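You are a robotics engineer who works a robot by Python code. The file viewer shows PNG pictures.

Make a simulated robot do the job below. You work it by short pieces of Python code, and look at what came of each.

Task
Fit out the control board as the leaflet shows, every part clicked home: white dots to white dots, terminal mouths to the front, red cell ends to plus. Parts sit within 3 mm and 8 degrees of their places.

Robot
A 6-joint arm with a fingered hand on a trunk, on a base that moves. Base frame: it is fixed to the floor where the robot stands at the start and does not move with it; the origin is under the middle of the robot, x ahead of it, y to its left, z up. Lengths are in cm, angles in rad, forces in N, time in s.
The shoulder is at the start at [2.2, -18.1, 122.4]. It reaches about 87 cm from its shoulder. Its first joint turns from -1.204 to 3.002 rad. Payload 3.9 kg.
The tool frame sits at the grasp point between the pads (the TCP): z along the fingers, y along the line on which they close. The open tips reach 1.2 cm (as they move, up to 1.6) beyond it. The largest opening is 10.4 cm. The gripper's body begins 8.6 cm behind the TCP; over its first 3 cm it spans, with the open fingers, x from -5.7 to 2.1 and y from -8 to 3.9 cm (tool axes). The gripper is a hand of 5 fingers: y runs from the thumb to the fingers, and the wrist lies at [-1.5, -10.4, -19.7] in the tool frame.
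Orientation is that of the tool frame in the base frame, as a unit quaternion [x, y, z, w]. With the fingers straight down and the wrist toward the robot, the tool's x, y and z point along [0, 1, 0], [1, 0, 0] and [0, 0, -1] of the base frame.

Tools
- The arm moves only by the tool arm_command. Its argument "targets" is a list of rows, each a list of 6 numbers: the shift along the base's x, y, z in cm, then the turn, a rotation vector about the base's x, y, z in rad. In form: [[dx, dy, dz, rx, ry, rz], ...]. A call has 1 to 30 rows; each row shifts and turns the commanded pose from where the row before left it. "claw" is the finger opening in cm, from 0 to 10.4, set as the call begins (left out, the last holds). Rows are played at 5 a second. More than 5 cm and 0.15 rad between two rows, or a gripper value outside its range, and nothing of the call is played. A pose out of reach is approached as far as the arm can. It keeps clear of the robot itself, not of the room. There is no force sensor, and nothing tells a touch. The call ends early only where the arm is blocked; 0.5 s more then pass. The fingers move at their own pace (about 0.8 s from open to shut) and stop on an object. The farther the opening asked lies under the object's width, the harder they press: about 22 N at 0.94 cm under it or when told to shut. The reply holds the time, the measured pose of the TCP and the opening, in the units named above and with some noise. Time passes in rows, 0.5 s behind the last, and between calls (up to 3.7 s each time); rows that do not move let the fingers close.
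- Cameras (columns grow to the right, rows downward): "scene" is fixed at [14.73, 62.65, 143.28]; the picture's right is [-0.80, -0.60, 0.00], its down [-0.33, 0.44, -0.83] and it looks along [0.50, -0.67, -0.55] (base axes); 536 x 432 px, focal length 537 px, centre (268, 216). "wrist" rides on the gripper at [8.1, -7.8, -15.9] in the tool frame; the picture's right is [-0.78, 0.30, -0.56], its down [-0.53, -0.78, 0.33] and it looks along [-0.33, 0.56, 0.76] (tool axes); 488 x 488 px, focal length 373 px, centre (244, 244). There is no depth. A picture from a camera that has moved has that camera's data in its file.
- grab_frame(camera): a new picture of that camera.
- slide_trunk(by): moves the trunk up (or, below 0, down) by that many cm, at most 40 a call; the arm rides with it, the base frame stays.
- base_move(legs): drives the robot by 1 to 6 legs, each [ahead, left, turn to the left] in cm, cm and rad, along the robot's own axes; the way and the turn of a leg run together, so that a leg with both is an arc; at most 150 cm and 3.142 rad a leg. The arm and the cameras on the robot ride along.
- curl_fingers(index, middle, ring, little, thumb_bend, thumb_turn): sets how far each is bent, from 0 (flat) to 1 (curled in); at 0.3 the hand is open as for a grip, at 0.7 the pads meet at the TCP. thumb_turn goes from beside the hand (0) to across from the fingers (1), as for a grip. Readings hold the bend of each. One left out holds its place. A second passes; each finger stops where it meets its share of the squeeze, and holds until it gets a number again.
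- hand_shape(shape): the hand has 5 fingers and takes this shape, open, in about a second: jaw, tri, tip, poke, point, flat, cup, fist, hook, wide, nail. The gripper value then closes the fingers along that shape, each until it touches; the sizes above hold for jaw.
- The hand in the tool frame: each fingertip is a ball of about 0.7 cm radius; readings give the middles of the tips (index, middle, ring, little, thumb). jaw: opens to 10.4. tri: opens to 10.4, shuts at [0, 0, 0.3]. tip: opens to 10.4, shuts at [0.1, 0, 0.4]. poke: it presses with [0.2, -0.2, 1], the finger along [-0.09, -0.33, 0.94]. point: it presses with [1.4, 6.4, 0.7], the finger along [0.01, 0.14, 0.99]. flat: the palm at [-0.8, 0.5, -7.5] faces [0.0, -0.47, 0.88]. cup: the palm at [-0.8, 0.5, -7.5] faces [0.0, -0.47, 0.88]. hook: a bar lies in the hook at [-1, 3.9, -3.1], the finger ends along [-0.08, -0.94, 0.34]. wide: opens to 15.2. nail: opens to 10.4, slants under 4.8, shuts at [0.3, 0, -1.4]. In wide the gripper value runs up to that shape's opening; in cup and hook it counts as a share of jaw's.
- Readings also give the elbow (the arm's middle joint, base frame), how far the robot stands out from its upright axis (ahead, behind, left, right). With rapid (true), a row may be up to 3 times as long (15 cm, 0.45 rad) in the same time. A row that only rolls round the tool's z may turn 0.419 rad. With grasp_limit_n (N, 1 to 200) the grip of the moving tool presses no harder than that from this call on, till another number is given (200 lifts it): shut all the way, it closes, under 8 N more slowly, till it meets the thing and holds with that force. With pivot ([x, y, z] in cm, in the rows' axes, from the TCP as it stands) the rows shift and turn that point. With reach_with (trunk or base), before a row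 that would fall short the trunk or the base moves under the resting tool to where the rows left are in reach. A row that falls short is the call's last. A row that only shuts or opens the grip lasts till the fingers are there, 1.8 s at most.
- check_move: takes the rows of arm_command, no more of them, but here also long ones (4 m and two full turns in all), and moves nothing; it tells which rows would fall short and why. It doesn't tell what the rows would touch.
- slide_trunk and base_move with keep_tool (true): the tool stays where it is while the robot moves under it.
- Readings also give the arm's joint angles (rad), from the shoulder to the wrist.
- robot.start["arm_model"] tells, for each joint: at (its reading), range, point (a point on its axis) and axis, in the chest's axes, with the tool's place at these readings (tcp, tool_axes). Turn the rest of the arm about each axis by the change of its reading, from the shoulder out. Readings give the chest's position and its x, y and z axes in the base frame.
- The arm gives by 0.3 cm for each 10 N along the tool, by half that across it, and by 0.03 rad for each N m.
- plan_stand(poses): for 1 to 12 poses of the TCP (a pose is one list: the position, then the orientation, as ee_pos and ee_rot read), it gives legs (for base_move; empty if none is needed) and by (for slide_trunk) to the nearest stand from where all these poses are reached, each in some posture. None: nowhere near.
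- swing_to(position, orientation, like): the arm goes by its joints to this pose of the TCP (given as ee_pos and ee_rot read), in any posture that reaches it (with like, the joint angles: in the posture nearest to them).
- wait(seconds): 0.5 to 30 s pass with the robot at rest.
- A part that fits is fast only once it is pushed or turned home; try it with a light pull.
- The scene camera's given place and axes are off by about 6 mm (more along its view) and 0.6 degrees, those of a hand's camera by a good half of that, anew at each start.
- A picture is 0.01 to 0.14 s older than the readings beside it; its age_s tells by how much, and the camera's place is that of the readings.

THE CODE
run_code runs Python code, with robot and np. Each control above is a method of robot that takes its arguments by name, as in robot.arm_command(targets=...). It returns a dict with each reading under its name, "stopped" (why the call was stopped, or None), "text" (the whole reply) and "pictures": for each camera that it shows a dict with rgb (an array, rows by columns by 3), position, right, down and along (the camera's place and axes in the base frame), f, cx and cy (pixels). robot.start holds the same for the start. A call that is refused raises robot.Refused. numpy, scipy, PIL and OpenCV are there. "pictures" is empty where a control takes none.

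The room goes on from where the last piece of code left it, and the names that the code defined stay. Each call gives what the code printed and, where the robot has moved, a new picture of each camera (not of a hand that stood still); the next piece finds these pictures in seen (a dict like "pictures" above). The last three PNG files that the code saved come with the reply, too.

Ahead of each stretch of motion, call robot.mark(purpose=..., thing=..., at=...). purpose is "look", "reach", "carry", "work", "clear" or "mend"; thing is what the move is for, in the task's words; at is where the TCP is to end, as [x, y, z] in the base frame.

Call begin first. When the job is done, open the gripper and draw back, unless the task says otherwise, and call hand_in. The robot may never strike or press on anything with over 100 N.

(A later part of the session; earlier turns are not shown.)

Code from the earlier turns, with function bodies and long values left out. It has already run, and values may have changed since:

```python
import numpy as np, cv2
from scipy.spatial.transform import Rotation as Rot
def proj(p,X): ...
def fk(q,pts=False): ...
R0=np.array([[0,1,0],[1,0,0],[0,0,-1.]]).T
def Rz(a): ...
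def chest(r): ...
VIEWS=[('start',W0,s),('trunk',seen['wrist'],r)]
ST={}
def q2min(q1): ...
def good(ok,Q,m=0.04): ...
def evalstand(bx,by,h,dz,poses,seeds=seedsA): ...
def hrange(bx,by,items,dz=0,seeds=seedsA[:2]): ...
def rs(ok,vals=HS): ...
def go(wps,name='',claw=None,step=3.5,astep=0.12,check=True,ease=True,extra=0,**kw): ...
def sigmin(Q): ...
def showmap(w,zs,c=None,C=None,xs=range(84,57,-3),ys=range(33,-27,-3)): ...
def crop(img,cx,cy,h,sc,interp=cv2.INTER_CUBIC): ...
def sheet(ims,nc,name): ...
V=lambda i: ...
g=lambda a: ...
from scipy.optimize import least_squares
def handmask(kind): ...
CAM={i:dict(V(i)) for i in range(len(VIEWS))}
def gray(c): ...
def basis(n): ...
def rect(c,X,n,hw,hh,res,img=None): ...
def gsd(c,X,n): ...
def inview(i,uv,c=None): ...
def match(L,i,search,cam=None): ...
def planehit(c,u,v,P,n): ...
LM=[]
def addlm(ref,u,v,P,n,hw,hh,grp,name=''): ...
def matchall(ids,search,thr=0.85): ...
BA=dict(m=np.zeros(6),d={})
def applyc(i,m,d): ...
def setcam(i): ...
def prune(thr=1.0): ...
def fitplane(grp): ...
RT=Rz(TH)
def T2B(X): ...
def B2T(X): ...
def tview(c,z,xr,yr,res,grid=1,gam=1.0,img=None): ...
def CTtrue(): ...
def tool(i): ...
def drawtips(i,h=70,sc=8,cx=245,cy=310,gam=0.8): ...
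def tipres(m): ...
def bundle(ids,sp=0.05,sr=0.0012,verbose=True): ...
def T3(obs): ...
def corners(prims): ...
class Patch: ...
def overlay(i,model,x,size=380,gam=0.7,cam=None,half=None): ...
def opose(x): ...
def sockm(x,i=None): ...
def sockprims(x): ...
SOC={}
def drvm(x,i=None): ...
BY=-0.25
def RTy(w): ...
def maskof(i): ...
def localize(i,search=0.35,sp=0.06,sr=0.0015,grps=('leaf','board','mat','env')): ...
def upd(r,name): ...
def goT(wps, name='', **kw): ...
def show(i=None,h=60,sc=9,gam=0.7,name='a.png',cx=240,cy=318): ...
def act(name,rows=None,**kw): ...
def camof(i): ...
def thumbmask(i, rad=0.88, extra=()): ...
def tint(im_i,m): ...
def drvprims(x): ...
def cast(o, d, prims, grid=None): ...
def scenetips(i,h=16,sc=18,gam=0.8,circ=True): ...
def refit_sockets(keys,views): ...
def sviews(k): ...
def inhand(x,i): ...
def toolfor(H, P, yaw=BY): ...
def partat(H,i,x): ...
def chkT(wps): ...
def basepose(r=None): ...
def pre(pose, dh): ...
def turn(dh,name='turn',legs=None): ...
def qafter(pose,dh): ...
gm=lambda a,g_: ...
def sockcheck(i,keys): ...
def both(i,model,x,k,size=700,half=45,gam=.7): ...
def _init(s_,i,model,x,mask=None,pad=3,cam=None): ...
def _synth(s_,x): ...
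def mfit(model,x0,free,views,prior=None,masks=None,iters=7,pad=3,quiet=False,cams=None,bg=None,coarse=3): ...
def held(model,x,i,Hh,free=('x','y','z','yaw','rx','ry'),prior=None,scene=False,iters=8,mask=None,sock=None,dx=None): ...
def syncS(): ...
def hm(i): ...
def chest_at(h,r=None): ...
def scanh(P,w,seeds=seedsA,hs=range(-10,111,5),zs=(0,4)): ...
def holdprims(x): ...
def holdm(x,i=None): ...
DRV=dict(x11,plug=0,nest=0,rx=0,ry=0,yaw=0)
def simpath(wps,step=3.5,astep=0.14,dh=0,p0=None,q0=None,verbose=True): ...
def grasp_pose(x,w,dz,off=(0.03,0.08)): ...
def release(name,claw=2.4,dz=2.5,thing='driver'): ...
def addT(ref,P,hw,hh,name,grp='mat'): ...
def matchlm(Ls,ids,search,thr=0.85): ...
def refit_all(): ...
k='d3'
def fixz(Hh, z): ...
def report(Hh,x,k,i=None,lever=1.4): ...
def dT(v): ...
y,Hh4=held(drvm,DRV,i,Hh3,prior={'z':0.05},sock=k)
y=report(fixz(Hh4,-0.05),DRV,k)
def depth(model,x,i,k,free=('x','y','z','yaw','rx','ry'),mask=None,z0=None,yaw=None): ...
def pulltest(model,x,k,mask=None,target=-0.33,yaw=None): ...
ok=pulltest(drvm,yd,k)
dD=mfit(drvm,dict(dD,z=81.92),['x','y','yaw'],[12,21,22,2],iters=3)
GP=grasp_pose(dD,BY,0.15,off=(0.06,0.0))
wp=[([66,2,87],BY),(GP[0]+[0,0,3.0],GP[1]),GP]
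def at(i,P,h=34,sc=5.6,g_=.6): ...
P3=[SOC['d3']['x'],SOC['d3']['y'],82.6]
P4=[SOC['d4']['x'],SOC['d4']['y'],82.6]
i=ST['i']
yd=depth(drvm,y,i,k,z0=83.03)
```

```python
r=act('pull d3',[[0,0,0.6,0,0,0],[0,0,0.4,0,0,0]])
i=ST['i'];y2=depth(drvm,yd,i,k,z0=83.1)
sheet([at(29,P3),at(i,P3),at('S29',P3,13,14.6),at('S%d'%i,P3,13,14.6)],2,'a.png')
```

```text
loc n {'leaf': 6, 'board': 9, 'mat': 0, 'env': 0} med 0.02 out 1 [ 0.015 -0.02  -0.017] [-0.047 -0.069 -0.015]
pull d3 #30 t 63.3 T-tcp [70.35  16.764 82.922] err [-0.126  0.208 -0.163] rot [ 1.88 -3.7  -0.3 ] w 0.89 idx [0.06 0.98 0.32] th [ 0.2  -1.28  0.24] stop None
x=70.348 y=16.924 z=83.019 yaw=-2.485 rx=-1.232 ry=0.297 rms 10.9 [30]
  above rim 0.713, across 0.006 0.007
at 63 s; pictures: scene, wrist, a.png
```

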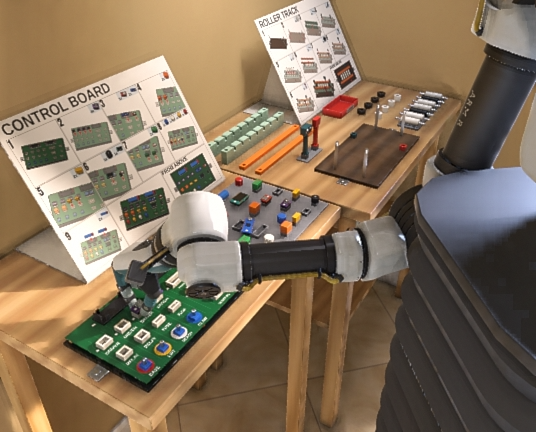

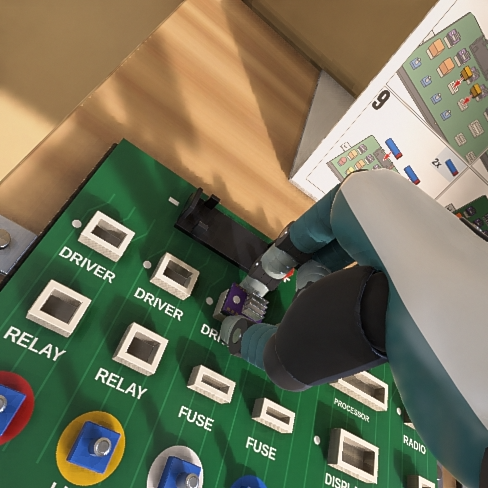

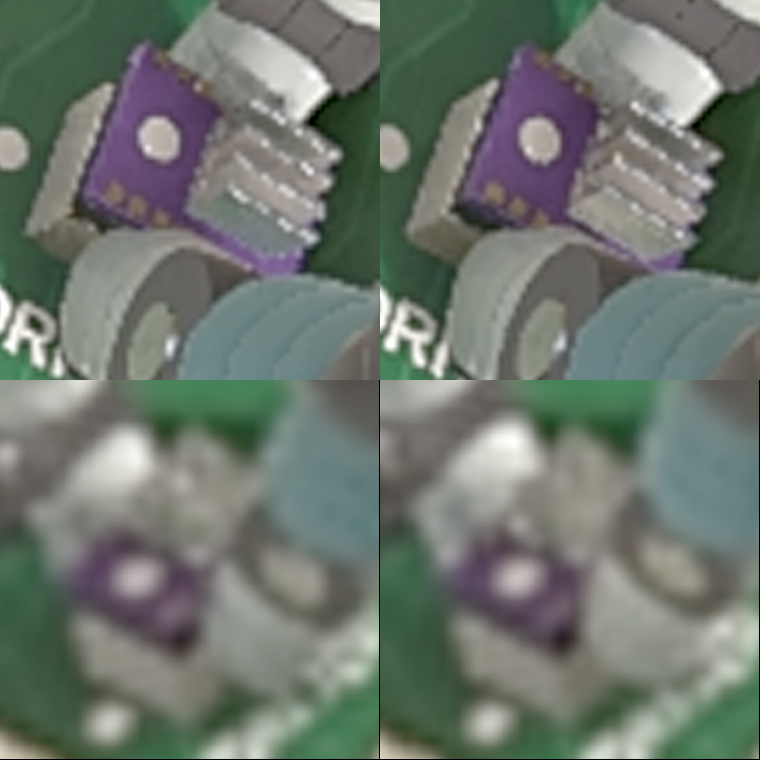

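```python
r=act('pull2 d3',[[0,0,0.24,0,0,0]])
i=ST['i'];y2=depth(drvm,yd,i,k,z0=83.1)
sheet([at(29,P3),at(i,P3),at('S29',P3,13,14.6),at('S%d'%i,P3,13,14.6)],2,'a.png')
```

```text
loc n {'leaf': 7, 'board': 9, 'mat': 0, 'env': 0} med 0.03 out 1 [-0.027  0.072  0.009] [ 0.009 -0.072  0.002]
pull2 d3 #31 t 64.4 T-tcp [70.387 16.798 83.378] err [-0.088  0.241  0.053] rot [ 1.91 -3.99 -0.29] w 0.89 idx [0.1  0.92 0.39] th [ 0.3  -1.44  0.21] stop None
x=70.903 y=16.543 z=82.566 yaw=-3.222 rx=2.461 ry=-2.396 rms 11.8 [31]
  above rim 1.119, across 0.043 0.052
at 64 s; pictures: scene, wrist, a.png
```

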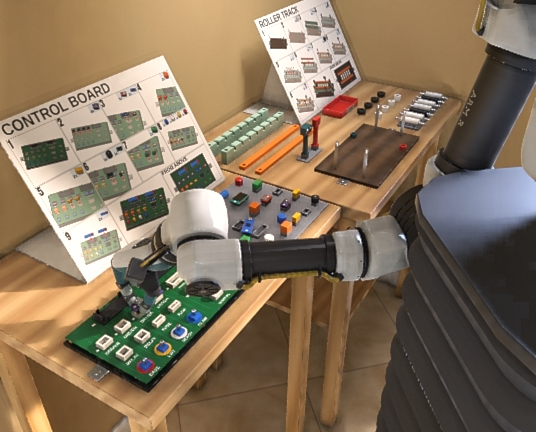

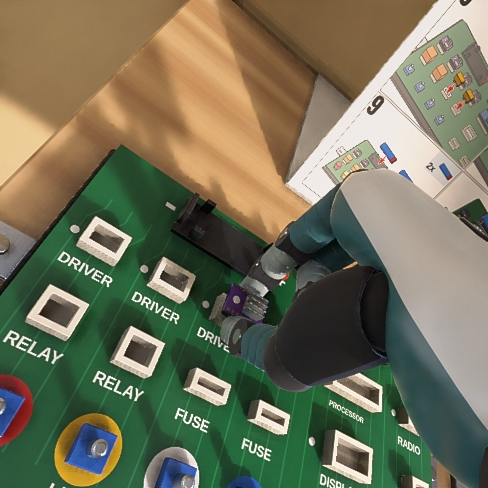

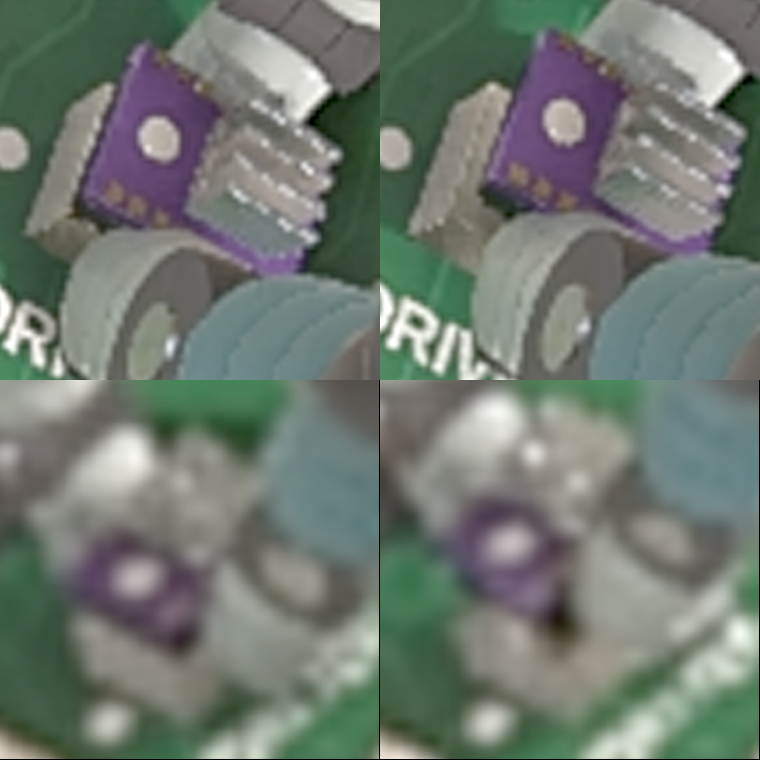

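```python
r=act('repush2 d3',[dT([-0.02,0.02,-0.3]),dT([0,0,-0.3]),dT([0,0,-0.3]),dT([0,0,-0.3])])
i=ST['i'];yd=depth(drvm,yd,i,k,z0=83.03)
sheet([at(29,P3),at(i,P3),at('S29',P3,13,14.6),at('S%d'%i,P3,13,14.6)],2,'a.png')
```

```text
loc n {'leaf': 6, 'board': 9, 'mat': 0, 'env': 0} med 0.04 out 1 [ 0.01  -0.009  0.063] [-0.018  0.053  0.037]
repush2 d3 #32 t 65.4 T-tcp [70.311 16.84  82.801] err [-0.145  0.264  0.676] rot [ 2.01 -4.26 -0.29] w 0.89 idx [0.07 1.02 0.33] th [ 0.06 -1.21  0.25] stop None
x=70.308 y=16.959 z=83.083 yaw=-0.468 rx=-0.320 ry=0.452 rms 10.1 [32]
  above rim 0.710, across 0.006 0.008
at 65 s; pictures: scene, wrist, a.png
```

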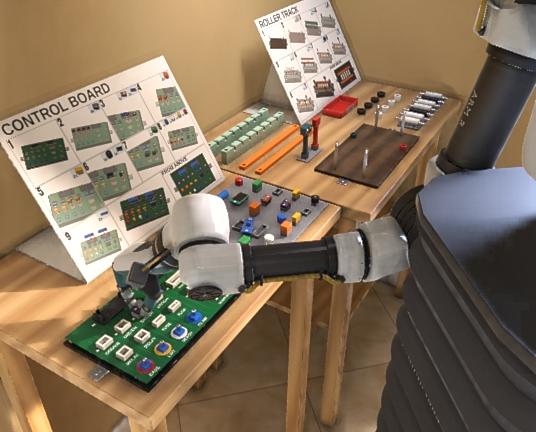

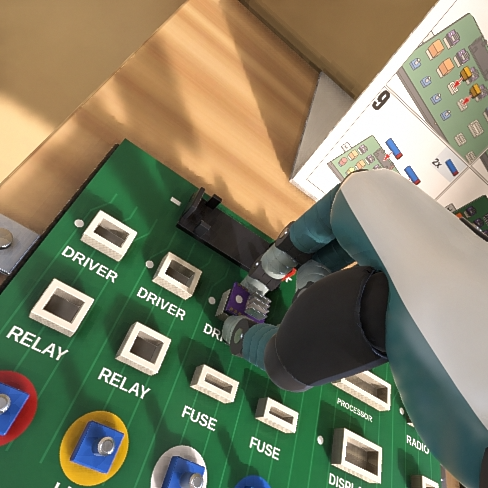

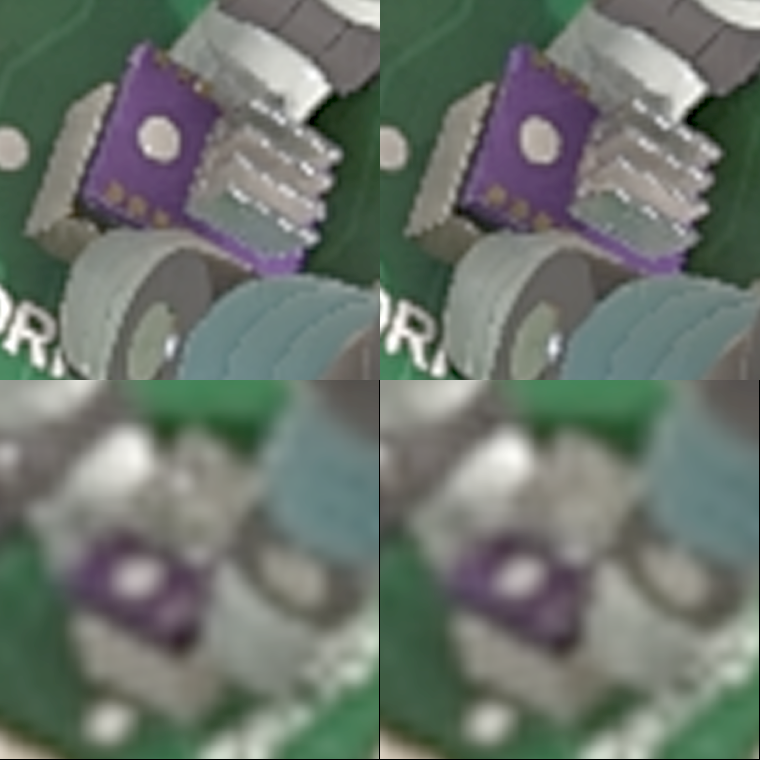

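```python
def pulltest(model,x,k,mask=None,target=-0.13,yaw=None,free=('x','y','z','yaw','rx','ry')):
    e=ST['p'][2]-ST['cp'][2];up_=e-target+0.1
    z0=ST['p'][2];act('pull '+k,[[0,0,up_*.6,0,0,0],[0,0,up_*.4,0,0,0]])
    y=depth(model,x,ST['i'],k,mask=mask,yaw=yaw,free=free);print('  tcp rose %.2f, part rose %.2f'%(ST['p'][2]-z0,y['z']-x['z']));return y['z']-x['z']<0.06 and ST['p'][2]-ST['cp'][2]<-0.06
ok=pulltest(drvm,yd,k);print(ok)
if ok:
    r=release('clear d3');show(sc=6,h=70)
    for kk in('d3','d4'):depth(drvm,yd,ST['i'],kk,mask=maskof(ST['i']))
```

```text
loc n {'leaf': 6, 'board': 9, 'mat': 0, 'env': 0} med 0.04 out 1 [-0.065 -0.038 -0.054] [-0.002 -0.028 -0.061]
pull d3 #33 t 66.3 T-tcp [70.249 16.808 82.884] err [-0.207  0.232 -0.147] rot [ 1.82 -3.97 -0.28] w 0.88 idx [0.07 1.02 0.33] th [ 0.15 -1.2   0.17] stop None
x=70.220 y=17.027 z=83.234 yaw=0.127 rx=0.107 ry=-0.342 rms 10.4 [33]
  above rim 0.719, across 0.004 0.005
  tcp rose 0.08, part rose 0.01
True
  loc n {'leaf': 7, 'board': 10, 'mat': 0, 'env': 0} med 0.04 out 1 [-0.006 -0.003  0.004] [-0.032  0.052 -0.01 ]
clear d3 #34 t 68.1 T-tcp [70.294 16.789 85.547] err [-0.162  0.212  0.016] rot [ 1.94 -3.98 -0.31] w 2.29 idx [0.03 2.11 0.39] th [-0.05 -2.    0.29] stop None
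x=70.036 y=17.175 z=83.558 yaw=0.893 rx=-3.101 ry=-0.810 rms 13.8 [34]
  above rim 0.655, across 0.003 0.003
x=70.344 y=13.133 z=83.037 yaw=-0.080 rx=-0.355 ry=0.425 rms 6.7 [34]
  above rim 0.726, across 0.011 0.009
at 68 s; pictures: scene, wrist, a.png
```

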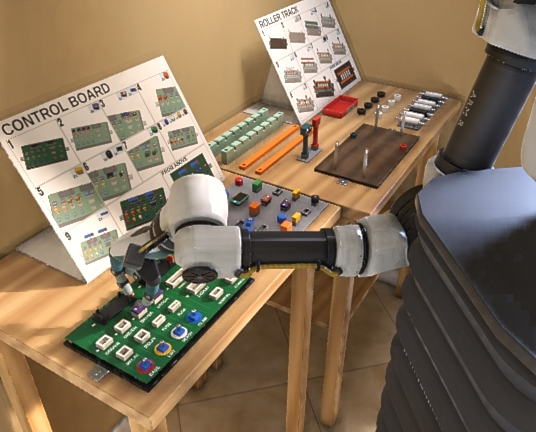

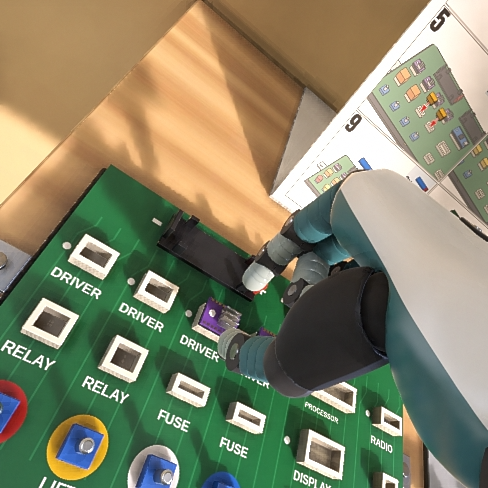

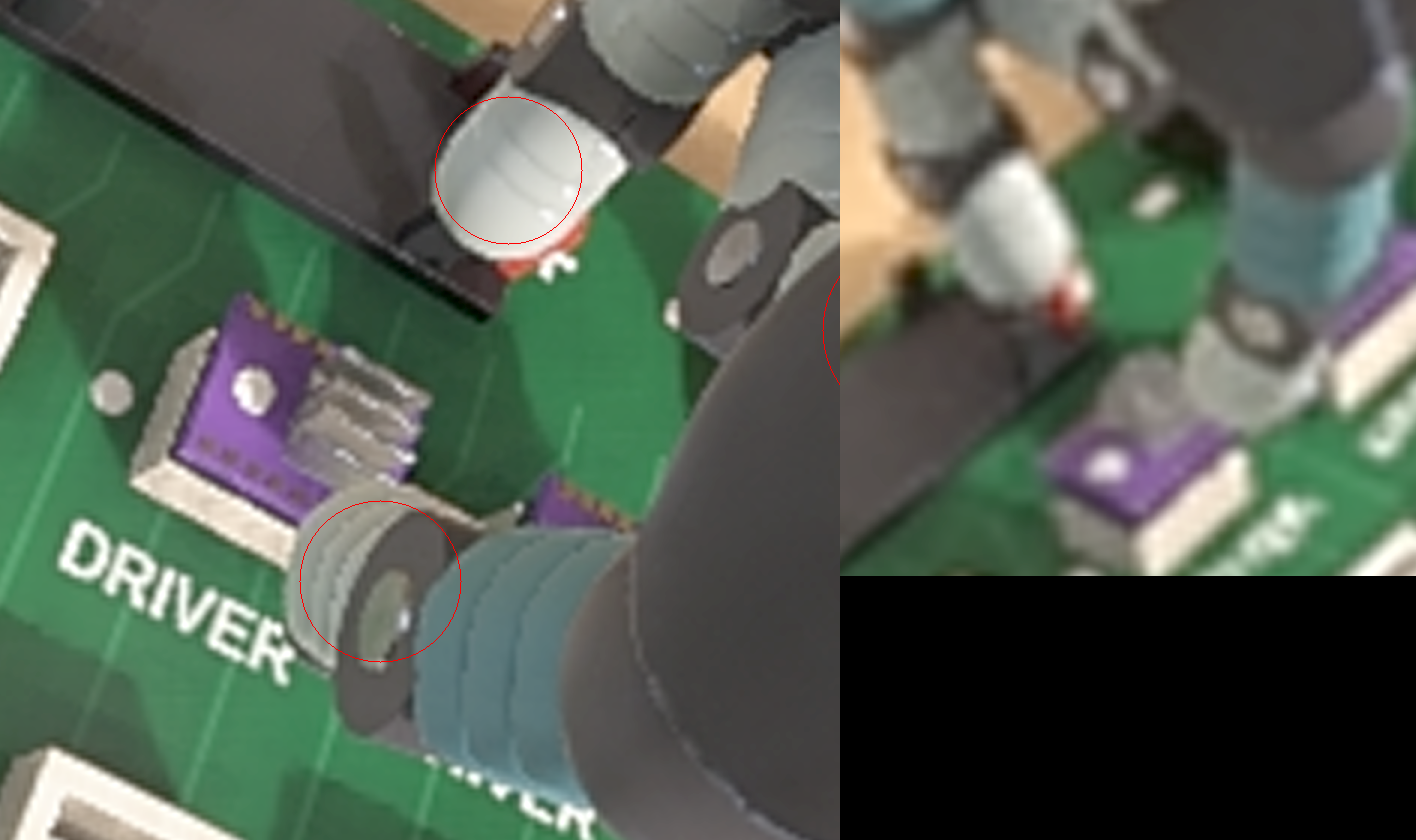

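```python
E=[];E2=[];E3=[]
for i in range(6,len(VIEWS)):
    if sum(i in L['obs'] for L in LM)<10:continue
    p,R=tool(i);rr=VIEWS[i][2];E.append(np.array(rr['ee_pos'])-p);E2.append(-BA['d'][i][:3])
    c_,C_=chest(rr);pf,Rf=fk(np.array(rr['joint angles']));E3.append(c_+C_@pf-p)
for e in(E,E2,E3):print(np.mean(e,0),np.std(e,0))
EB=np.mean(E,0)-np.mean(E2,0)
_loc0=localize
def localize(i,search=0.35,sp=0.06,sr=0.0012,grps=('leaf','board','mat','env')):
    # prior: mean of the camera's given place and the TCP reading
    BA['d'][i]=np.zeros(6);setcam(i);p,R=tool(i);d0=np.r_[(np.array(VIEWS[i][2]['ee_pos'])-EB-p)/2,0,0,0];BA['d'][i]=d0;setcam(i)
    ob=[]
    for L in LM:
        if L['grp'] in grps and L.get('ok') and not L.get('gone'):
            uv=proj(CAM[i],L['X'])
            if not(0<uv[0]<488 and 0<uv[1]<488):continue
            m=match(L,i,search)
            if m and m[1]>0.87:ob.append((L,m[0]))
    if not ob:print('  no landmarks');return
    X=np.array([L['X'] for L,_ in ob]);U=np.array([u for _,u in ob]);sg=np.array([0.2 if L['grp']=='leaf' else 0.15 for L,_ in ob])[:,None]
    def pe(d):
        c,M=applyc(i,BA['m'],d);Y=(X-c)@M;return 244+372.8*Y[:,:2]/Y[:,2:]-U
    def rs_(d):
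        e=pe(d)/sg;nn=np.linalg.norm(e,axis=1,keepdims=True)+1e-9
        return np.r_[(e*np.sqrt(4*np.log1p(nn**2/4))/nn).ravel(),(d-d0)[:3]/sp,d[3:]/sr]
    xs_=[.01]*3+[.0005]*3
    d=least_squares(lambda d:np.r_[pe(d).ravel(),(d-d0)[:3]/sp,d[3:]/sr],d0+1e-6,x_scale=xs_,loss='soft_l1').x;d=least_squares(rs_,d,x_scale=xs_).x;BA['d'][i]=d;setcam(i)
    e=np.linalg.norm(proj(CAM[i],X)-U,axis=1)
    for (L,u),ee in zip(ob,e):
        if ee<0.8:L['obs'][i]=u
    print('  loc',[sum(L['grp']==g_ for L,_ in ob) for g_ in grps],'med %.2f out %d'%(np.median(e),(e>0.8).sum()),(d-d0)[:3])
def tiltR(w,t=-3.5): return RT@Rz(np.radians(w))@Rot.from_rotvec([0,np.radians(t),0]).as_matrix()@R0
def grasp_pose(x,w,dz,off=(0.06,0.0),t=-3.5):
    R=tiltR(w,t);return B2T(T2B([x['x'],x['y'],x['z']+dz])-R@np.array([off[0],off[1],0])),R
def godown(pose,name,**kw):
    # a descent ends about 0.12 above its command whatever came before
    P=np.array(pose[0],float).copy();P[2]+=(ST['p'][2]-ST['cp'][2])-0.12
    return goT([(P,pose[1])],name,**kw)
GP=grasp_pose(dD,BY,0.15)
robot.mark(purpose='reach',thing='driver',at=T2B(GP[0]).tolist())
wp=[([66,4,86.5],GP[1]),(GP[0]+[0,0,3.6],GP[1]),(GP[0]+[0,0,2.2],GP[1])];simpath(wp)
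r=goT(wp,'over dD',claw=2.8)
i=ST['i'];dD=mfit(drvm,dict(dD,yaw=0),['x','y','yaw'],[i],masks={i:thumbmask(i)},iters=4)
show(sc=6,h=70)
```

```text
[ 0.007 -0.033  0.013] [0.071 0.061 0.054]
[-0.004  0.012 -0.004] [0.068 0.061 0.069]
[-0.224  0.123  0.277] [0.072 0.075 0.095]
rows 9 sig 0.23 lim 0.42 body 0.07 maxstep 0.19 end [-0.696  0.671  1.956 -0.209 -0.882  1.342]
  loc [39, 4, 0, 0] med 0.06 out 0 [ 0.001 -0.017 -0.051]
over dD #35 t 71.1 T-tcp [61.522 -6.931 84.436] err [-0.278  0.311  0.183] rot [-0.14 -3.75 -0.16] w 2.54 idx [0.06 2.17 0.41] th [ 0.01 -2.27  0.28] stop None
x=61.512 y=-6.894 yaw=0.726 rms 13.0 [35]
at 71 s; pictures: scene, wrist, a.png
```

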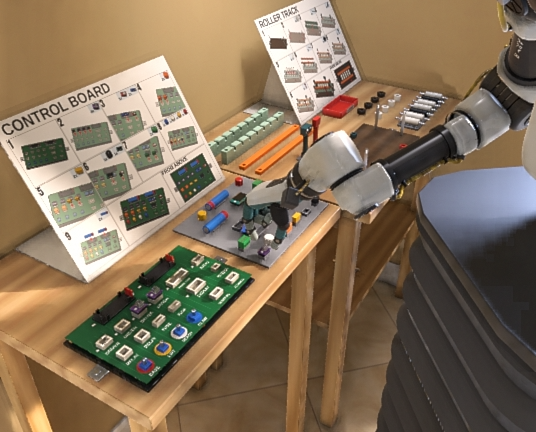

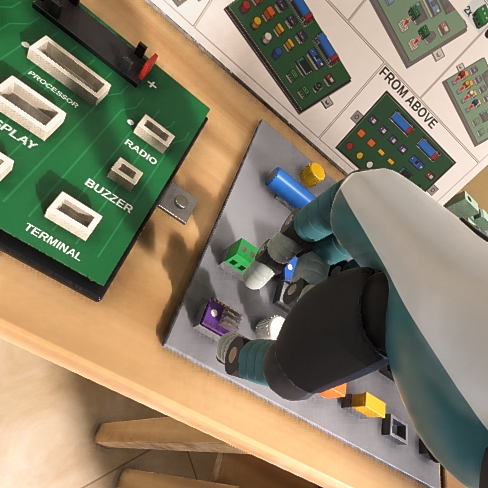

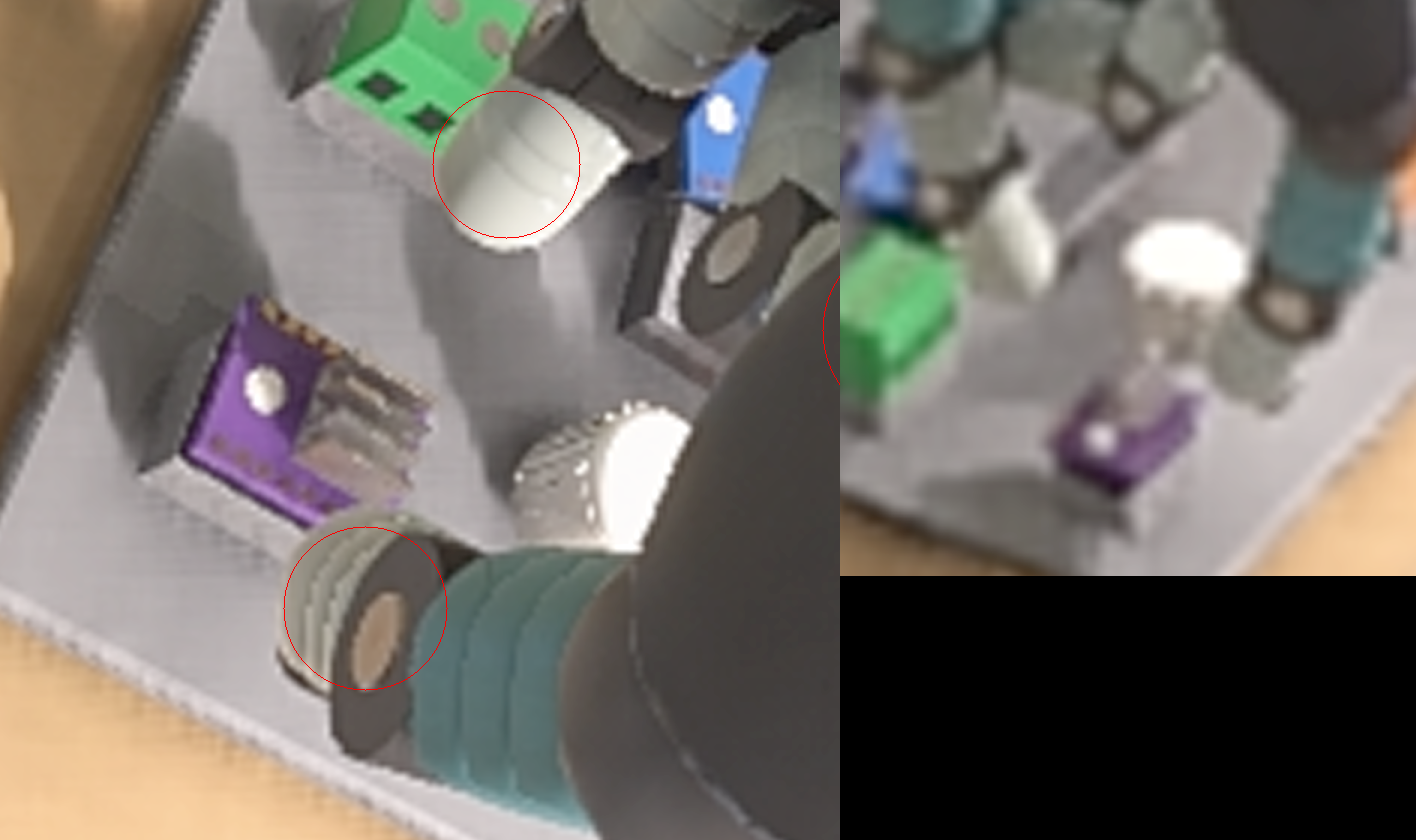

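```python
dD=mfit(drvm,dict(dD,yaw=0),['x','y','z','yaw'],[35,12,2,'S'],masks={35:thumbmask(35)},iters=5)
sheet([overlay(j,drvm,dD,380,.6) for j in(35,12,2,'S',21,22)],3,'b.png')
```

```text
x=61.618 y=-6.944 z=81.916 yaw=0.305 rms 12.0 [35, 12, 2, 'S']
at 71 s; pictures: b.png
```

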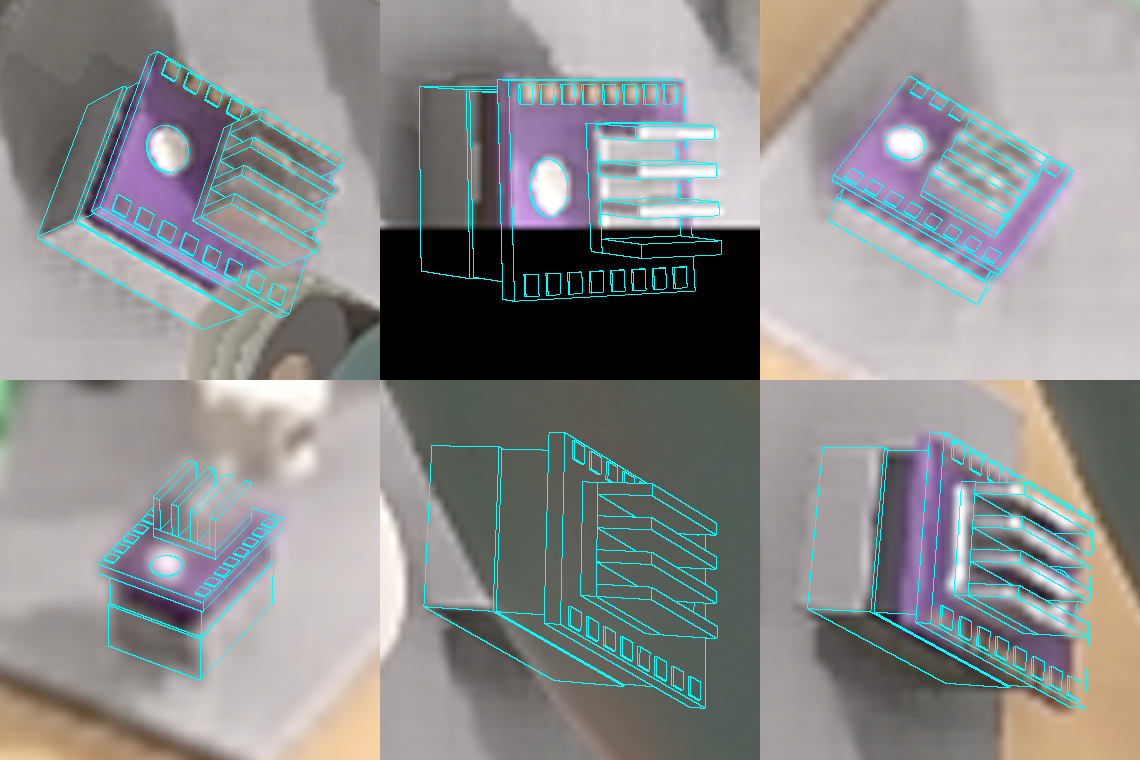

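```python
FEAT={'mode':'rgb'}
def feat(img):
    if FEAT['mode']=='rgb':return img
    a=img+10;I=a.mean(2,keepdims=True);c=a/I
    return np.concatenate([(c[...,0:1]-c[...,1:2])*FEAT['c'],(c[...,2:3]-c[...,1:2])*FEAT['c'],np.sqrt(I)*FEAT['i']],2).astype(np.float32)
_init1=_init
def _init2(s_,*a,**k):
    _init1(s_,*a,**k)
    if s_.ok:s_.img=feat(s_.img)
Patch.__init__=_init2
import io,contextlib
for mode in(dict(mode='rgb'),dict(mode='c',c=150,i=10),dict(mode='c',c=150,i=20)):
    FEAT.update(mode);print(mode)
    for i,kk in((15,'d4'),(18,'d4'),(19,'d4'),(29,'d3'),(30,'d3'),(33,'d3'),(34,'d3')):
        x0=dict(DRV,x=SOC[kk]['x']+.06,y=SOC[kk]['y']+.05,z=83.03,yaw=1,rx=1.5,ry=-1.5)
        print(i,end=' ');mfit(drvm,x0,['x','y','yaw','rx','ry'],[i],masks={i:thumbmask(i)},bg=[(sockm,SOC[kk])],iters=5,coarse=2)
    mfit(drvm,dD,['x','y','yaw'],[35],masks={35:thumbmask(35)},iters=4)
print(SOC['d4']['x'],SOC['d4']['y'],SOC['d3']['x'],SOC['d3']['y'])
```

```text
{'mode': 'rgb'}
15 x=70.317 y=13.140 yaw=-0.320 rx=-0.894 ry=0.246 rms 10.5 [15]
18 x=70.313 y=13.139 yaw=-1.032 rx=0.105 ry=1.126 rms 10.1 [18]
19 x=70.283 y=13.215 yaw=3.116 rx=2.301 ry=0.179 rms 14.4 [19]
29 x=70.345 y=16.932 yaw=-1.912 rx=-1.383 ry=-0.033 rms 10.8 [29]
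30 x=70.341 y=16.932 yaw=-2.112 rx=-1.148 ry=-0.235 rms 10.9 [30]
33 x=70.346 y=16.931 yaw=0.345 rx=0.336 ry=-0.156 rms 10.5 [33]
34 x=70.364 y=16.948 yaw=0.150 rx=0.451 ry=-2.229 rms 13.1 [34]
x=61.529 y=-6.895 yaw=1.107 rms 13.1 [35]
{'mode': 'c', 'c': 150, 'i': 10}
15 x=70.333 y=13.116 yaw=-0.641 rx=-1.031 ry=2.118 rms 8.8 [15]
18 x=70.324 y=13.126 yaw=-0.614 rx=-0.814 ry=1.862 rms 8.7 [18]
19 x=70.355 y=13.143 yaw=-0.382 rx=-0.453 ry=1.209 rms 9.8 [19]
29 x=70.360 y=16.928 yaw=-1.737 rx=-1.520 ry=0.028 rms 8.6 [29]
30 x=70.361 y=16.920 yaw=-1.904 rx=-1.681 ry=0.248 rms 8.6 [30]
33 x=70.368 y=16.922 yaw=0.310 rx=-1.702 ry=0.062 rms 8.5 [33]
34 x=70.372 y=16.932 yaw=0.849 rx=-0.317 ry=-1.813 rms 9.4 [34]
x=61.617 y=-6.971 yaw=0.428 rms 8.0 [35]
{'mode': 'c', 'c': 150, 'i': 20}
15 x=70.325 y=13.129 yaw=-0.711 rx=-1.080 ry=1.380 rms 10.7 [15]
18 x=70.324 y=13.130 yaw=-0.654 rx=-0.618 ry=1.556 rms 10.3 [18]
19 x=70.358 y=13.155 yaw=0.743 rx=0.073 ry=-2.391 rms 11.9 [19]
29 x=70.356 y=16.929 yaw=-1.729 rx=-1.613 ry=-0.356 rms 10.5 [29]
30 x=70.351 y=16.925 yaw=-2.000 rx=-1.074 ry=0.448 rms 10.6 [30]
33 x=70.357 y=16.927 yaw=0.129 rx=-0.283 ry=-0.408 rms 10.3 [33]
34 x=70.368 y=16.939 yaw=0.644 rx=0.729 ry=-1.630 rms 11.7 [34]
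x=61.623 y=-6.966 yaw=0.369 rms 10.5 [35]
70.32338031320371 13.134804477681216 70.3351430654416 16.923642022916248
at 71 s; pictures: none, as the robot has not moved
```

```python
FEAT.update(mode='c',c=150,i=14)
def pick(model,x,GP,name,thing,dest,force=12,lift=3.2,free=('x','y','yaw'),zin=-0.12,ztol=0.12,maskf=None):
    godown(GP,'at '+name,step=1.3)
    i=ST['i'];y=mfit(model,x,list(free),[i],masks={i:(maskf or thumbmask)(i)},iters=4)
    want=GP[1].T@(T2B([x['x'],x['y'],x['z']])-T2B(GP[0]));got=inhand(y,i)[0];d=got-want;print('  grasp error in tool axes',d)
    if abs(d[0])>0.25 or abs(d[1])>0.2 or abs(d[2])>ztol:
        v=ST['R']@d;robot.arm_command(targets=[[float(a) for a in v]+[0.,0,0]]);ST['cp']=ST['cp']+v;print('  corrected')
    robot.mark(purpose='carry',thing=thing,at=T2B(dest).tolist())
    act('lift '+name,[[0.]*6,[0,0,.15*lift,0,0,0],[0,0,.35*lift,0,0,0],[0,0,.5*lift,0,0,0]],claw=0.0,grasp_limit_n=force)
    i=ST['i'];H0_=(np.array([want[0],want[1],zin]),GP[1].T@opose(y)[1])
    y,Hh=held(model,dict(y,nest=0),i,H0_,prior={'z':0.05},mask=(maskf or thumbmask)(i));Hh=fixz(Hh,zin)
    sheet([overlay(i,model,y,600,.6,half=max(36,x.get('b',1)*30)),gm(crop(CAM[i]['rgb'],245,315,40,600/80),.6)],2,'a.png');return Hh
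GP=grasp_pose(dD,BY,0.15)
k='d2';S_=SOC[k]
Hh=pick(drvm,dD,GP,'dD','driver',[S_['x'],S_['y'],83])
hov=toolfor(Hh,[S_['x'],S_['y'],84.1])
wp=[(hov[0]+[-1,-8,2.4],hov[1]),(hov[0]+[0,0,2],hov[1]),hov]
simpath(wp);print(chkT(wp+[(hov[0]-[0,0,2],hov[1])]))
```

```text
loc [34, 4, 0, 0] med 0.10 out 0 [ 0.005 -0.044 -0.048]
at dD #36 t 72.2 T-tcp [61.752 -6.962 82.068] err [-0.145  0.353  0.122] rot [ 0.31 -3.39 -0.13] w 2.54 idx [0.06 2.17 0.41] th [ 0.01 -2.27  0.28] stop None
x=61.610 y=-6.973 yaw=0.024 rms 9.9 [36]
  grasp error in tool axes [-0.072 -0.141 -0.006]
  loc [41, 4, 0, 0] med 0.05 out 0 [ 0.009 -0.099 -0.066]
lift dD #37 t 74.0 T-tcp [61.713 -7.192 85.201] err [-0.183  0.123  0.055] rot [ 0.32 -3.38 -0.16] w 0.94 idx [0.19 1.07 0.33] th [ 0.01 -1.25  0.32] stop None
x=61.790 y=-7.188 z=85.332 yaw=4.812 rx=1.035 ry=2.215 rms 8.7 [37]
  in hand [ 0.005  0.084 -0.126] [0.761 5.645 4.917]
rows 10 sig 0.24 lim 0.31 body 0.01 maxstep 0.16 end [ 0.193 -0.088  1.353 -0.679 -1.062  0.956]
None
at 74 s; pictures: scene, wrist, a.png
```

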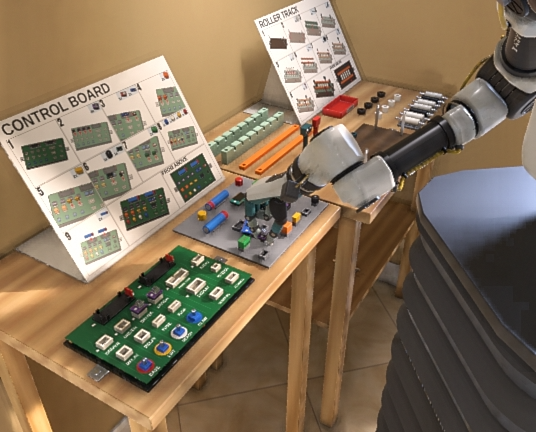

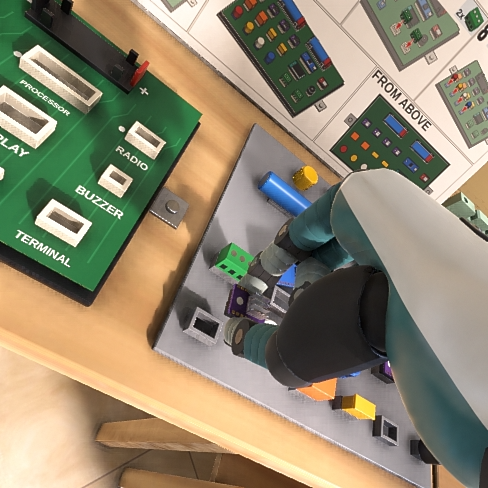

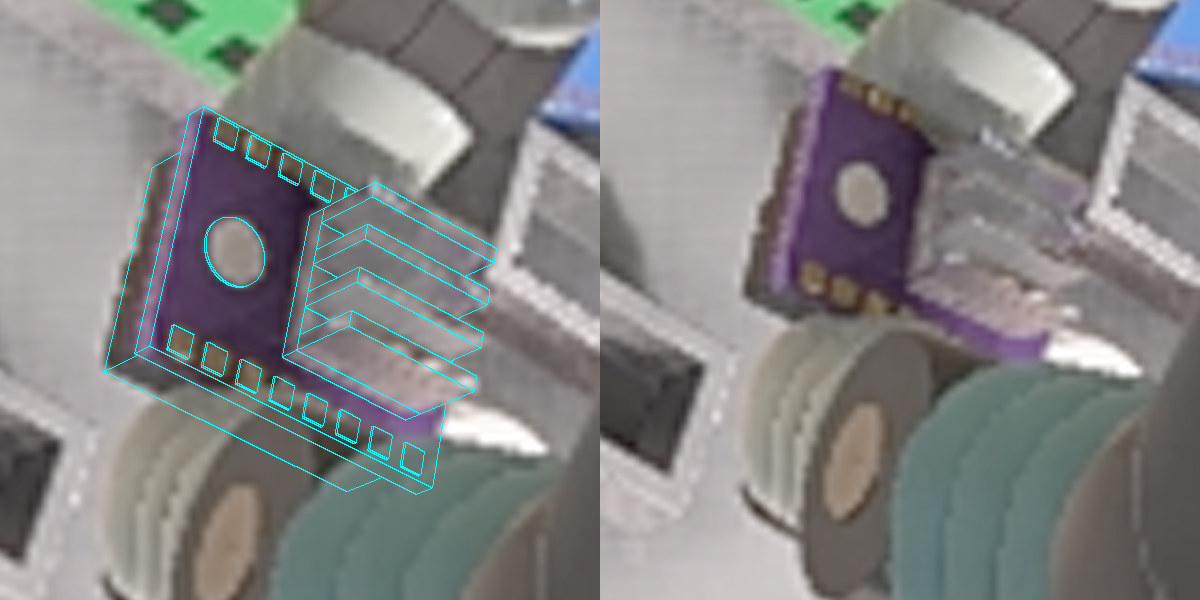

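```python
def setyaw(Hh,deg):
    rv=Rot.from_matrix(R0@Hh[1]).as_rotvec();rv[2]=np.radians(deg);return Hh[0],R0.T@Rot.from_rotvec(rv).as_matrix()
def meas(model,x,Hh,k,zin,lever=1.15,maskf=None,free=('x','y','z','yaw','rx','ry'),half=45,prior=None):
    i=ST['i'];y,Hn=held(model,x,i,Hh,prior=prior or {'z':0.04},sock=k if 'a' in SOC[k] else None,mask=(maskf or thumbmask)(i),free=free);Hn=fixz(Hn,zin);y=report(Hn,x,k,lever=lever)
    sheet([both(i,model,y,k,600,half),both('S%d'%i,model,y,k,600,half*.4)],2,'a.png');return y,Hn
def carry(wps,name,zend=True,**kw):
    wps=list(wps);P=np.array(wps[-1][0],float).copy();P[2]+=(ST['p'][2]-ST['cp'][2])-0.12;wps[-1]=(P,wps[-1][1])
    return goT(wps,name,**kw)
Hh=setyaw(Hh,1.5)
hov=toolfor(Hh,[S_['x'],S_['y'],84.1])
wp=[(hov[0]+[-1,-8,2.4],hov[1]),(hov[0]+[0,0,2],hov[1]),(hov[0]+[0,0,.7],hov[1])]
goT(wp,'over d2')
y,Hh=meas(drvm,DRV,Hh,k,-0.12)
```

```text
loc [5, 8, 0, 0] med 0.05 out 1 [0.015 0.069 0.013]
over d2 #38 t 77.1 T-tcp [70.256 20.987 84.73 ] err [-0.208  0.381  0.112] rot [-0.89 -5.63 -1.67] w 1.01 idx [0.19 1.07 0.33] th [ 0.1  -1.33  0.29] stop None
x=70.288 y=21.091 z=84.981 yaw=-1.079 rx=-0.740 ry=0.470 rms 10.7 [38]
  in hand [ 0.101  0.054 -0.249] [0.099 6.107 0.634]
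  part at 70.367 21.019 84.861  tip off 0.001 0.274  rx -0.7 ry 0.5 yaw -1.1
at 77 s; pictures: scene, wrist, a.png
```

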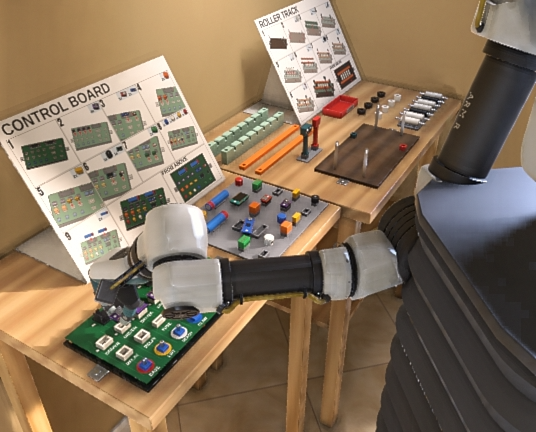

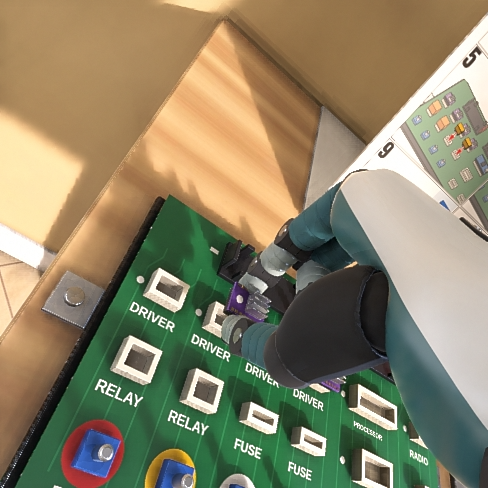

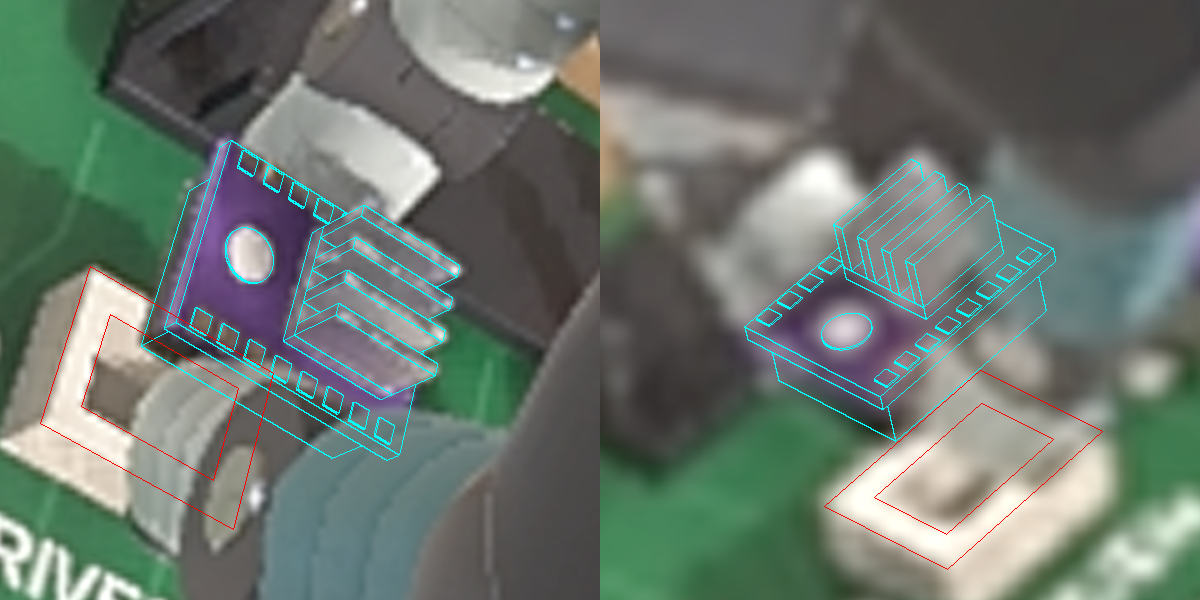

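```python
def tipoff(y,k,lever=1.15):
    pos,R=opose(y);tip=B2T(pos+R@[0,0,-lever]);return np.array([tip[0]-SOC[k]['x'],tip[1]-SOC[k]['y']])
def near(model,x,Hh,k,top,zin,yaw=BY,**kw):
    goT([toolfor(Hh,[SOC[k]['x'],SOC[k]['y'],top],yaw)],'near '+k,step=1.0)
    return meas(model,x,Hh,k,zin,**kw)
def enter(model,x,y,Hh,k,seat,zin,lever=1.15,short=0.08,maskf=None,yaw=None,free=('x','y','z','yaw','rx','ry'),half=45):
    e=tipoff(y,k,lever);dz=SOC[k]['z']+seat+short-y['z']
    robot.mark(purpose='work',thing=THING[k],at=(ST['p']+[0,0,dz]).tolist())
    act('enter '+k,[dT([-e[0],-e[1],-0.08]),dT([0,0,(dz+.08)/3]),dT([0,0,(dz+.08)/3]),dT([0,0,(dz+.08)/3])])
    i=ST['i'];yy=partat(Hh,i,x);yd=depth(model,yy,i,k,mask=(maskf or thumbmask)(i),yaw=yaw,free=free)
    sheet([both(i,model,yd,k,600,half),both('S%d'%i,model,yd,k,600,half*.4)],2,'a.png');return yd
THING={**{k_:'driver' for k_ in('d1','d2','d3','d4')},'proc':'processor','radio':'radio','r1':'relay','r2':'relay','f1':'fuse','f2':'fuse','disp':'display','buzz':'buzzer','t1':'terminal','t2':'terminal'}
y,Hh=near(drvm,DRV,Hh,k,83.85,-0.14)
if np.abs(tipoff(y,k)).max()<0.12: yd=enter(drvm,DRV,y,Hh,k,0.70,-0.14)
```

```text
loc [3, 7, 0, 0] med 0.07 out 1 [-0.032 -0.038  0.1  ]
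near d2 #39 t 78.1 T-tcp [70.37  20.598 83.731] err [-0.084  0.281  0.126] rot [-0.64 -6.01 -1.2 ] w 1.01 idx [0.19 1.07 0.33] th [ 0.1  -1.33  0.29] stop None
x=70.410 y=20.699 z=83.974 yaw=-0.196 rx=-0.353 ry=0.604 rms 10.0 [39]
  in hand [ 0.099  0.063 -0.238] [0.268 6.608 1.027]
  part at 70.471 20.645 83.882  tip off 0.103 -0.092  rx -0.4 ry 0.6 yaw -0.2
  loc [3, 8, 0, 0] med 0.05 out 2 [-0.038  0.031 -0.005]
enter d2 #40 t 79.4 T-tcp [70.207 20.676 82.974] err [-0.145  0.267  0.151] rot [-0.62 -6.03 -1.16] w 1.03 idx [0.07 1.1  0.43] th [ 0.08 -1.33  0.13] stop None
x=70.194 y=20.816 z=83.353 yaw=-0.441 rx=-2.250 ry=-1.124 rms 9.6 [40]
  above rim 0.833, across -0.028 -0.032
at 79 s; pictures: scene, wrist, a.png
```

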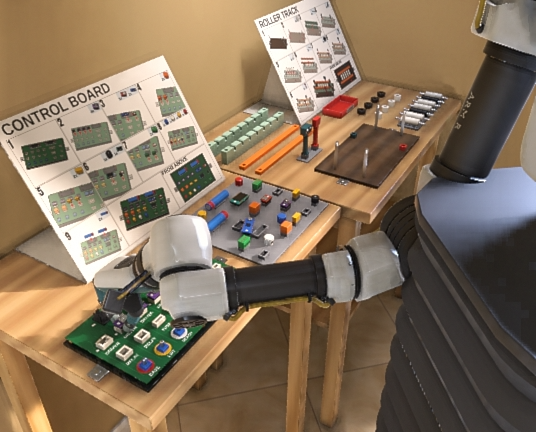

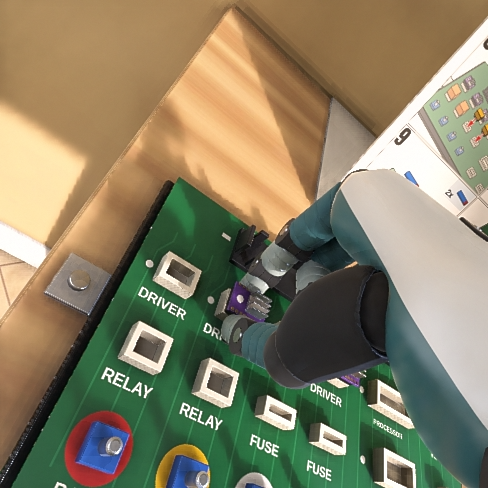

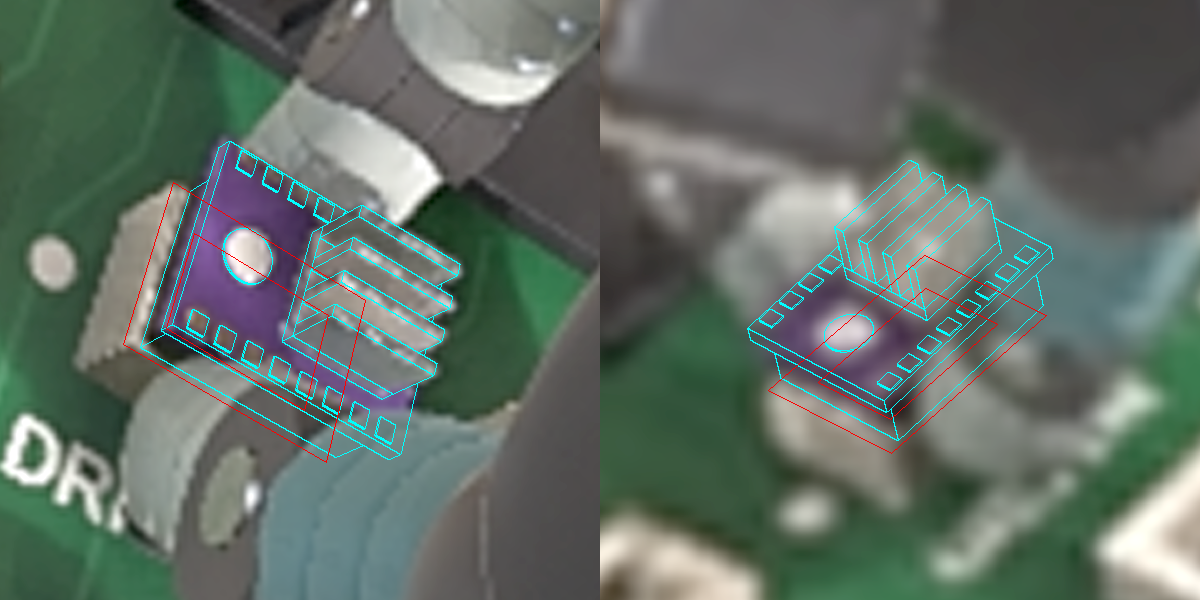

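```python
def home(model,yd,k,seat,push=0.45,maskf=None,yaw=None,free=('x','y','z','yaw','rx','ry'),half=45,pull=0.14):
    zs=ST['p'][2]-(yd['z']-SOC[k]['z']-seat);d1=zs-0.13-push-ST['cp'][2];d2=zs+pull-(ST['cp'][2]+d1)
    robot.mark(purpose='work',thing=THING[k],at=[float(ST['p'][0]),float(ST['p'][1]),float(zs)])
    act('home '+k,[[0,0,d1/2,0,0,0]]*2+[[0.]*6]*2+[[0,0,d2*.6,0,0,0],[0,0,d2*.4,0,0,0]])
    i=ST['i'];y=depth(model,dict(yd,z=SOC[k]['z']+seat),i,k,mask=(maskf or thumbmask)(i),yaw=yaw,free=free);e=ST['p'][2]-ST['cp'][2]
    sheet([both(i,model,y,k,600,half),both('S%d'%i,model,y,k,600,half*.4)],2,'a.png')
    ok=abs(y['z']-SOC[k]['z']-seat)<0.06 and e<-0.07;print('  seated and holding:',ok,'pull err %.2f'%e);return ok,y
ok,y=home(drvm,yd,k,0.70)
if ok:
    release('clear '+k);show(sc=6,h=70,name='b.png')
```

```text
loc [3, 8, 0, 0] med 0.07 out 1 [ 0.015 -0.021 -0.036]
home d2 #41 t 80.8 T-tcp [70.244 20.634 83.025] err [-0.108  0.225  0.044] rot [-0.4  -5.98 -1.15] w 1.04 idx [0.07 1.1  0.43] th [ 0.05 -1.37  0.25] stop None
x=70.327 y=20.651 z=83.201 yaw=-1.013 rx=0.719 ry=-1.643 rms 10.0 [41]
  above rim 0.915, across -0.051 -0.059
  seated and holding: False pull err 0.04
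at 81 s; pictures: scene, wrist, a.png
```

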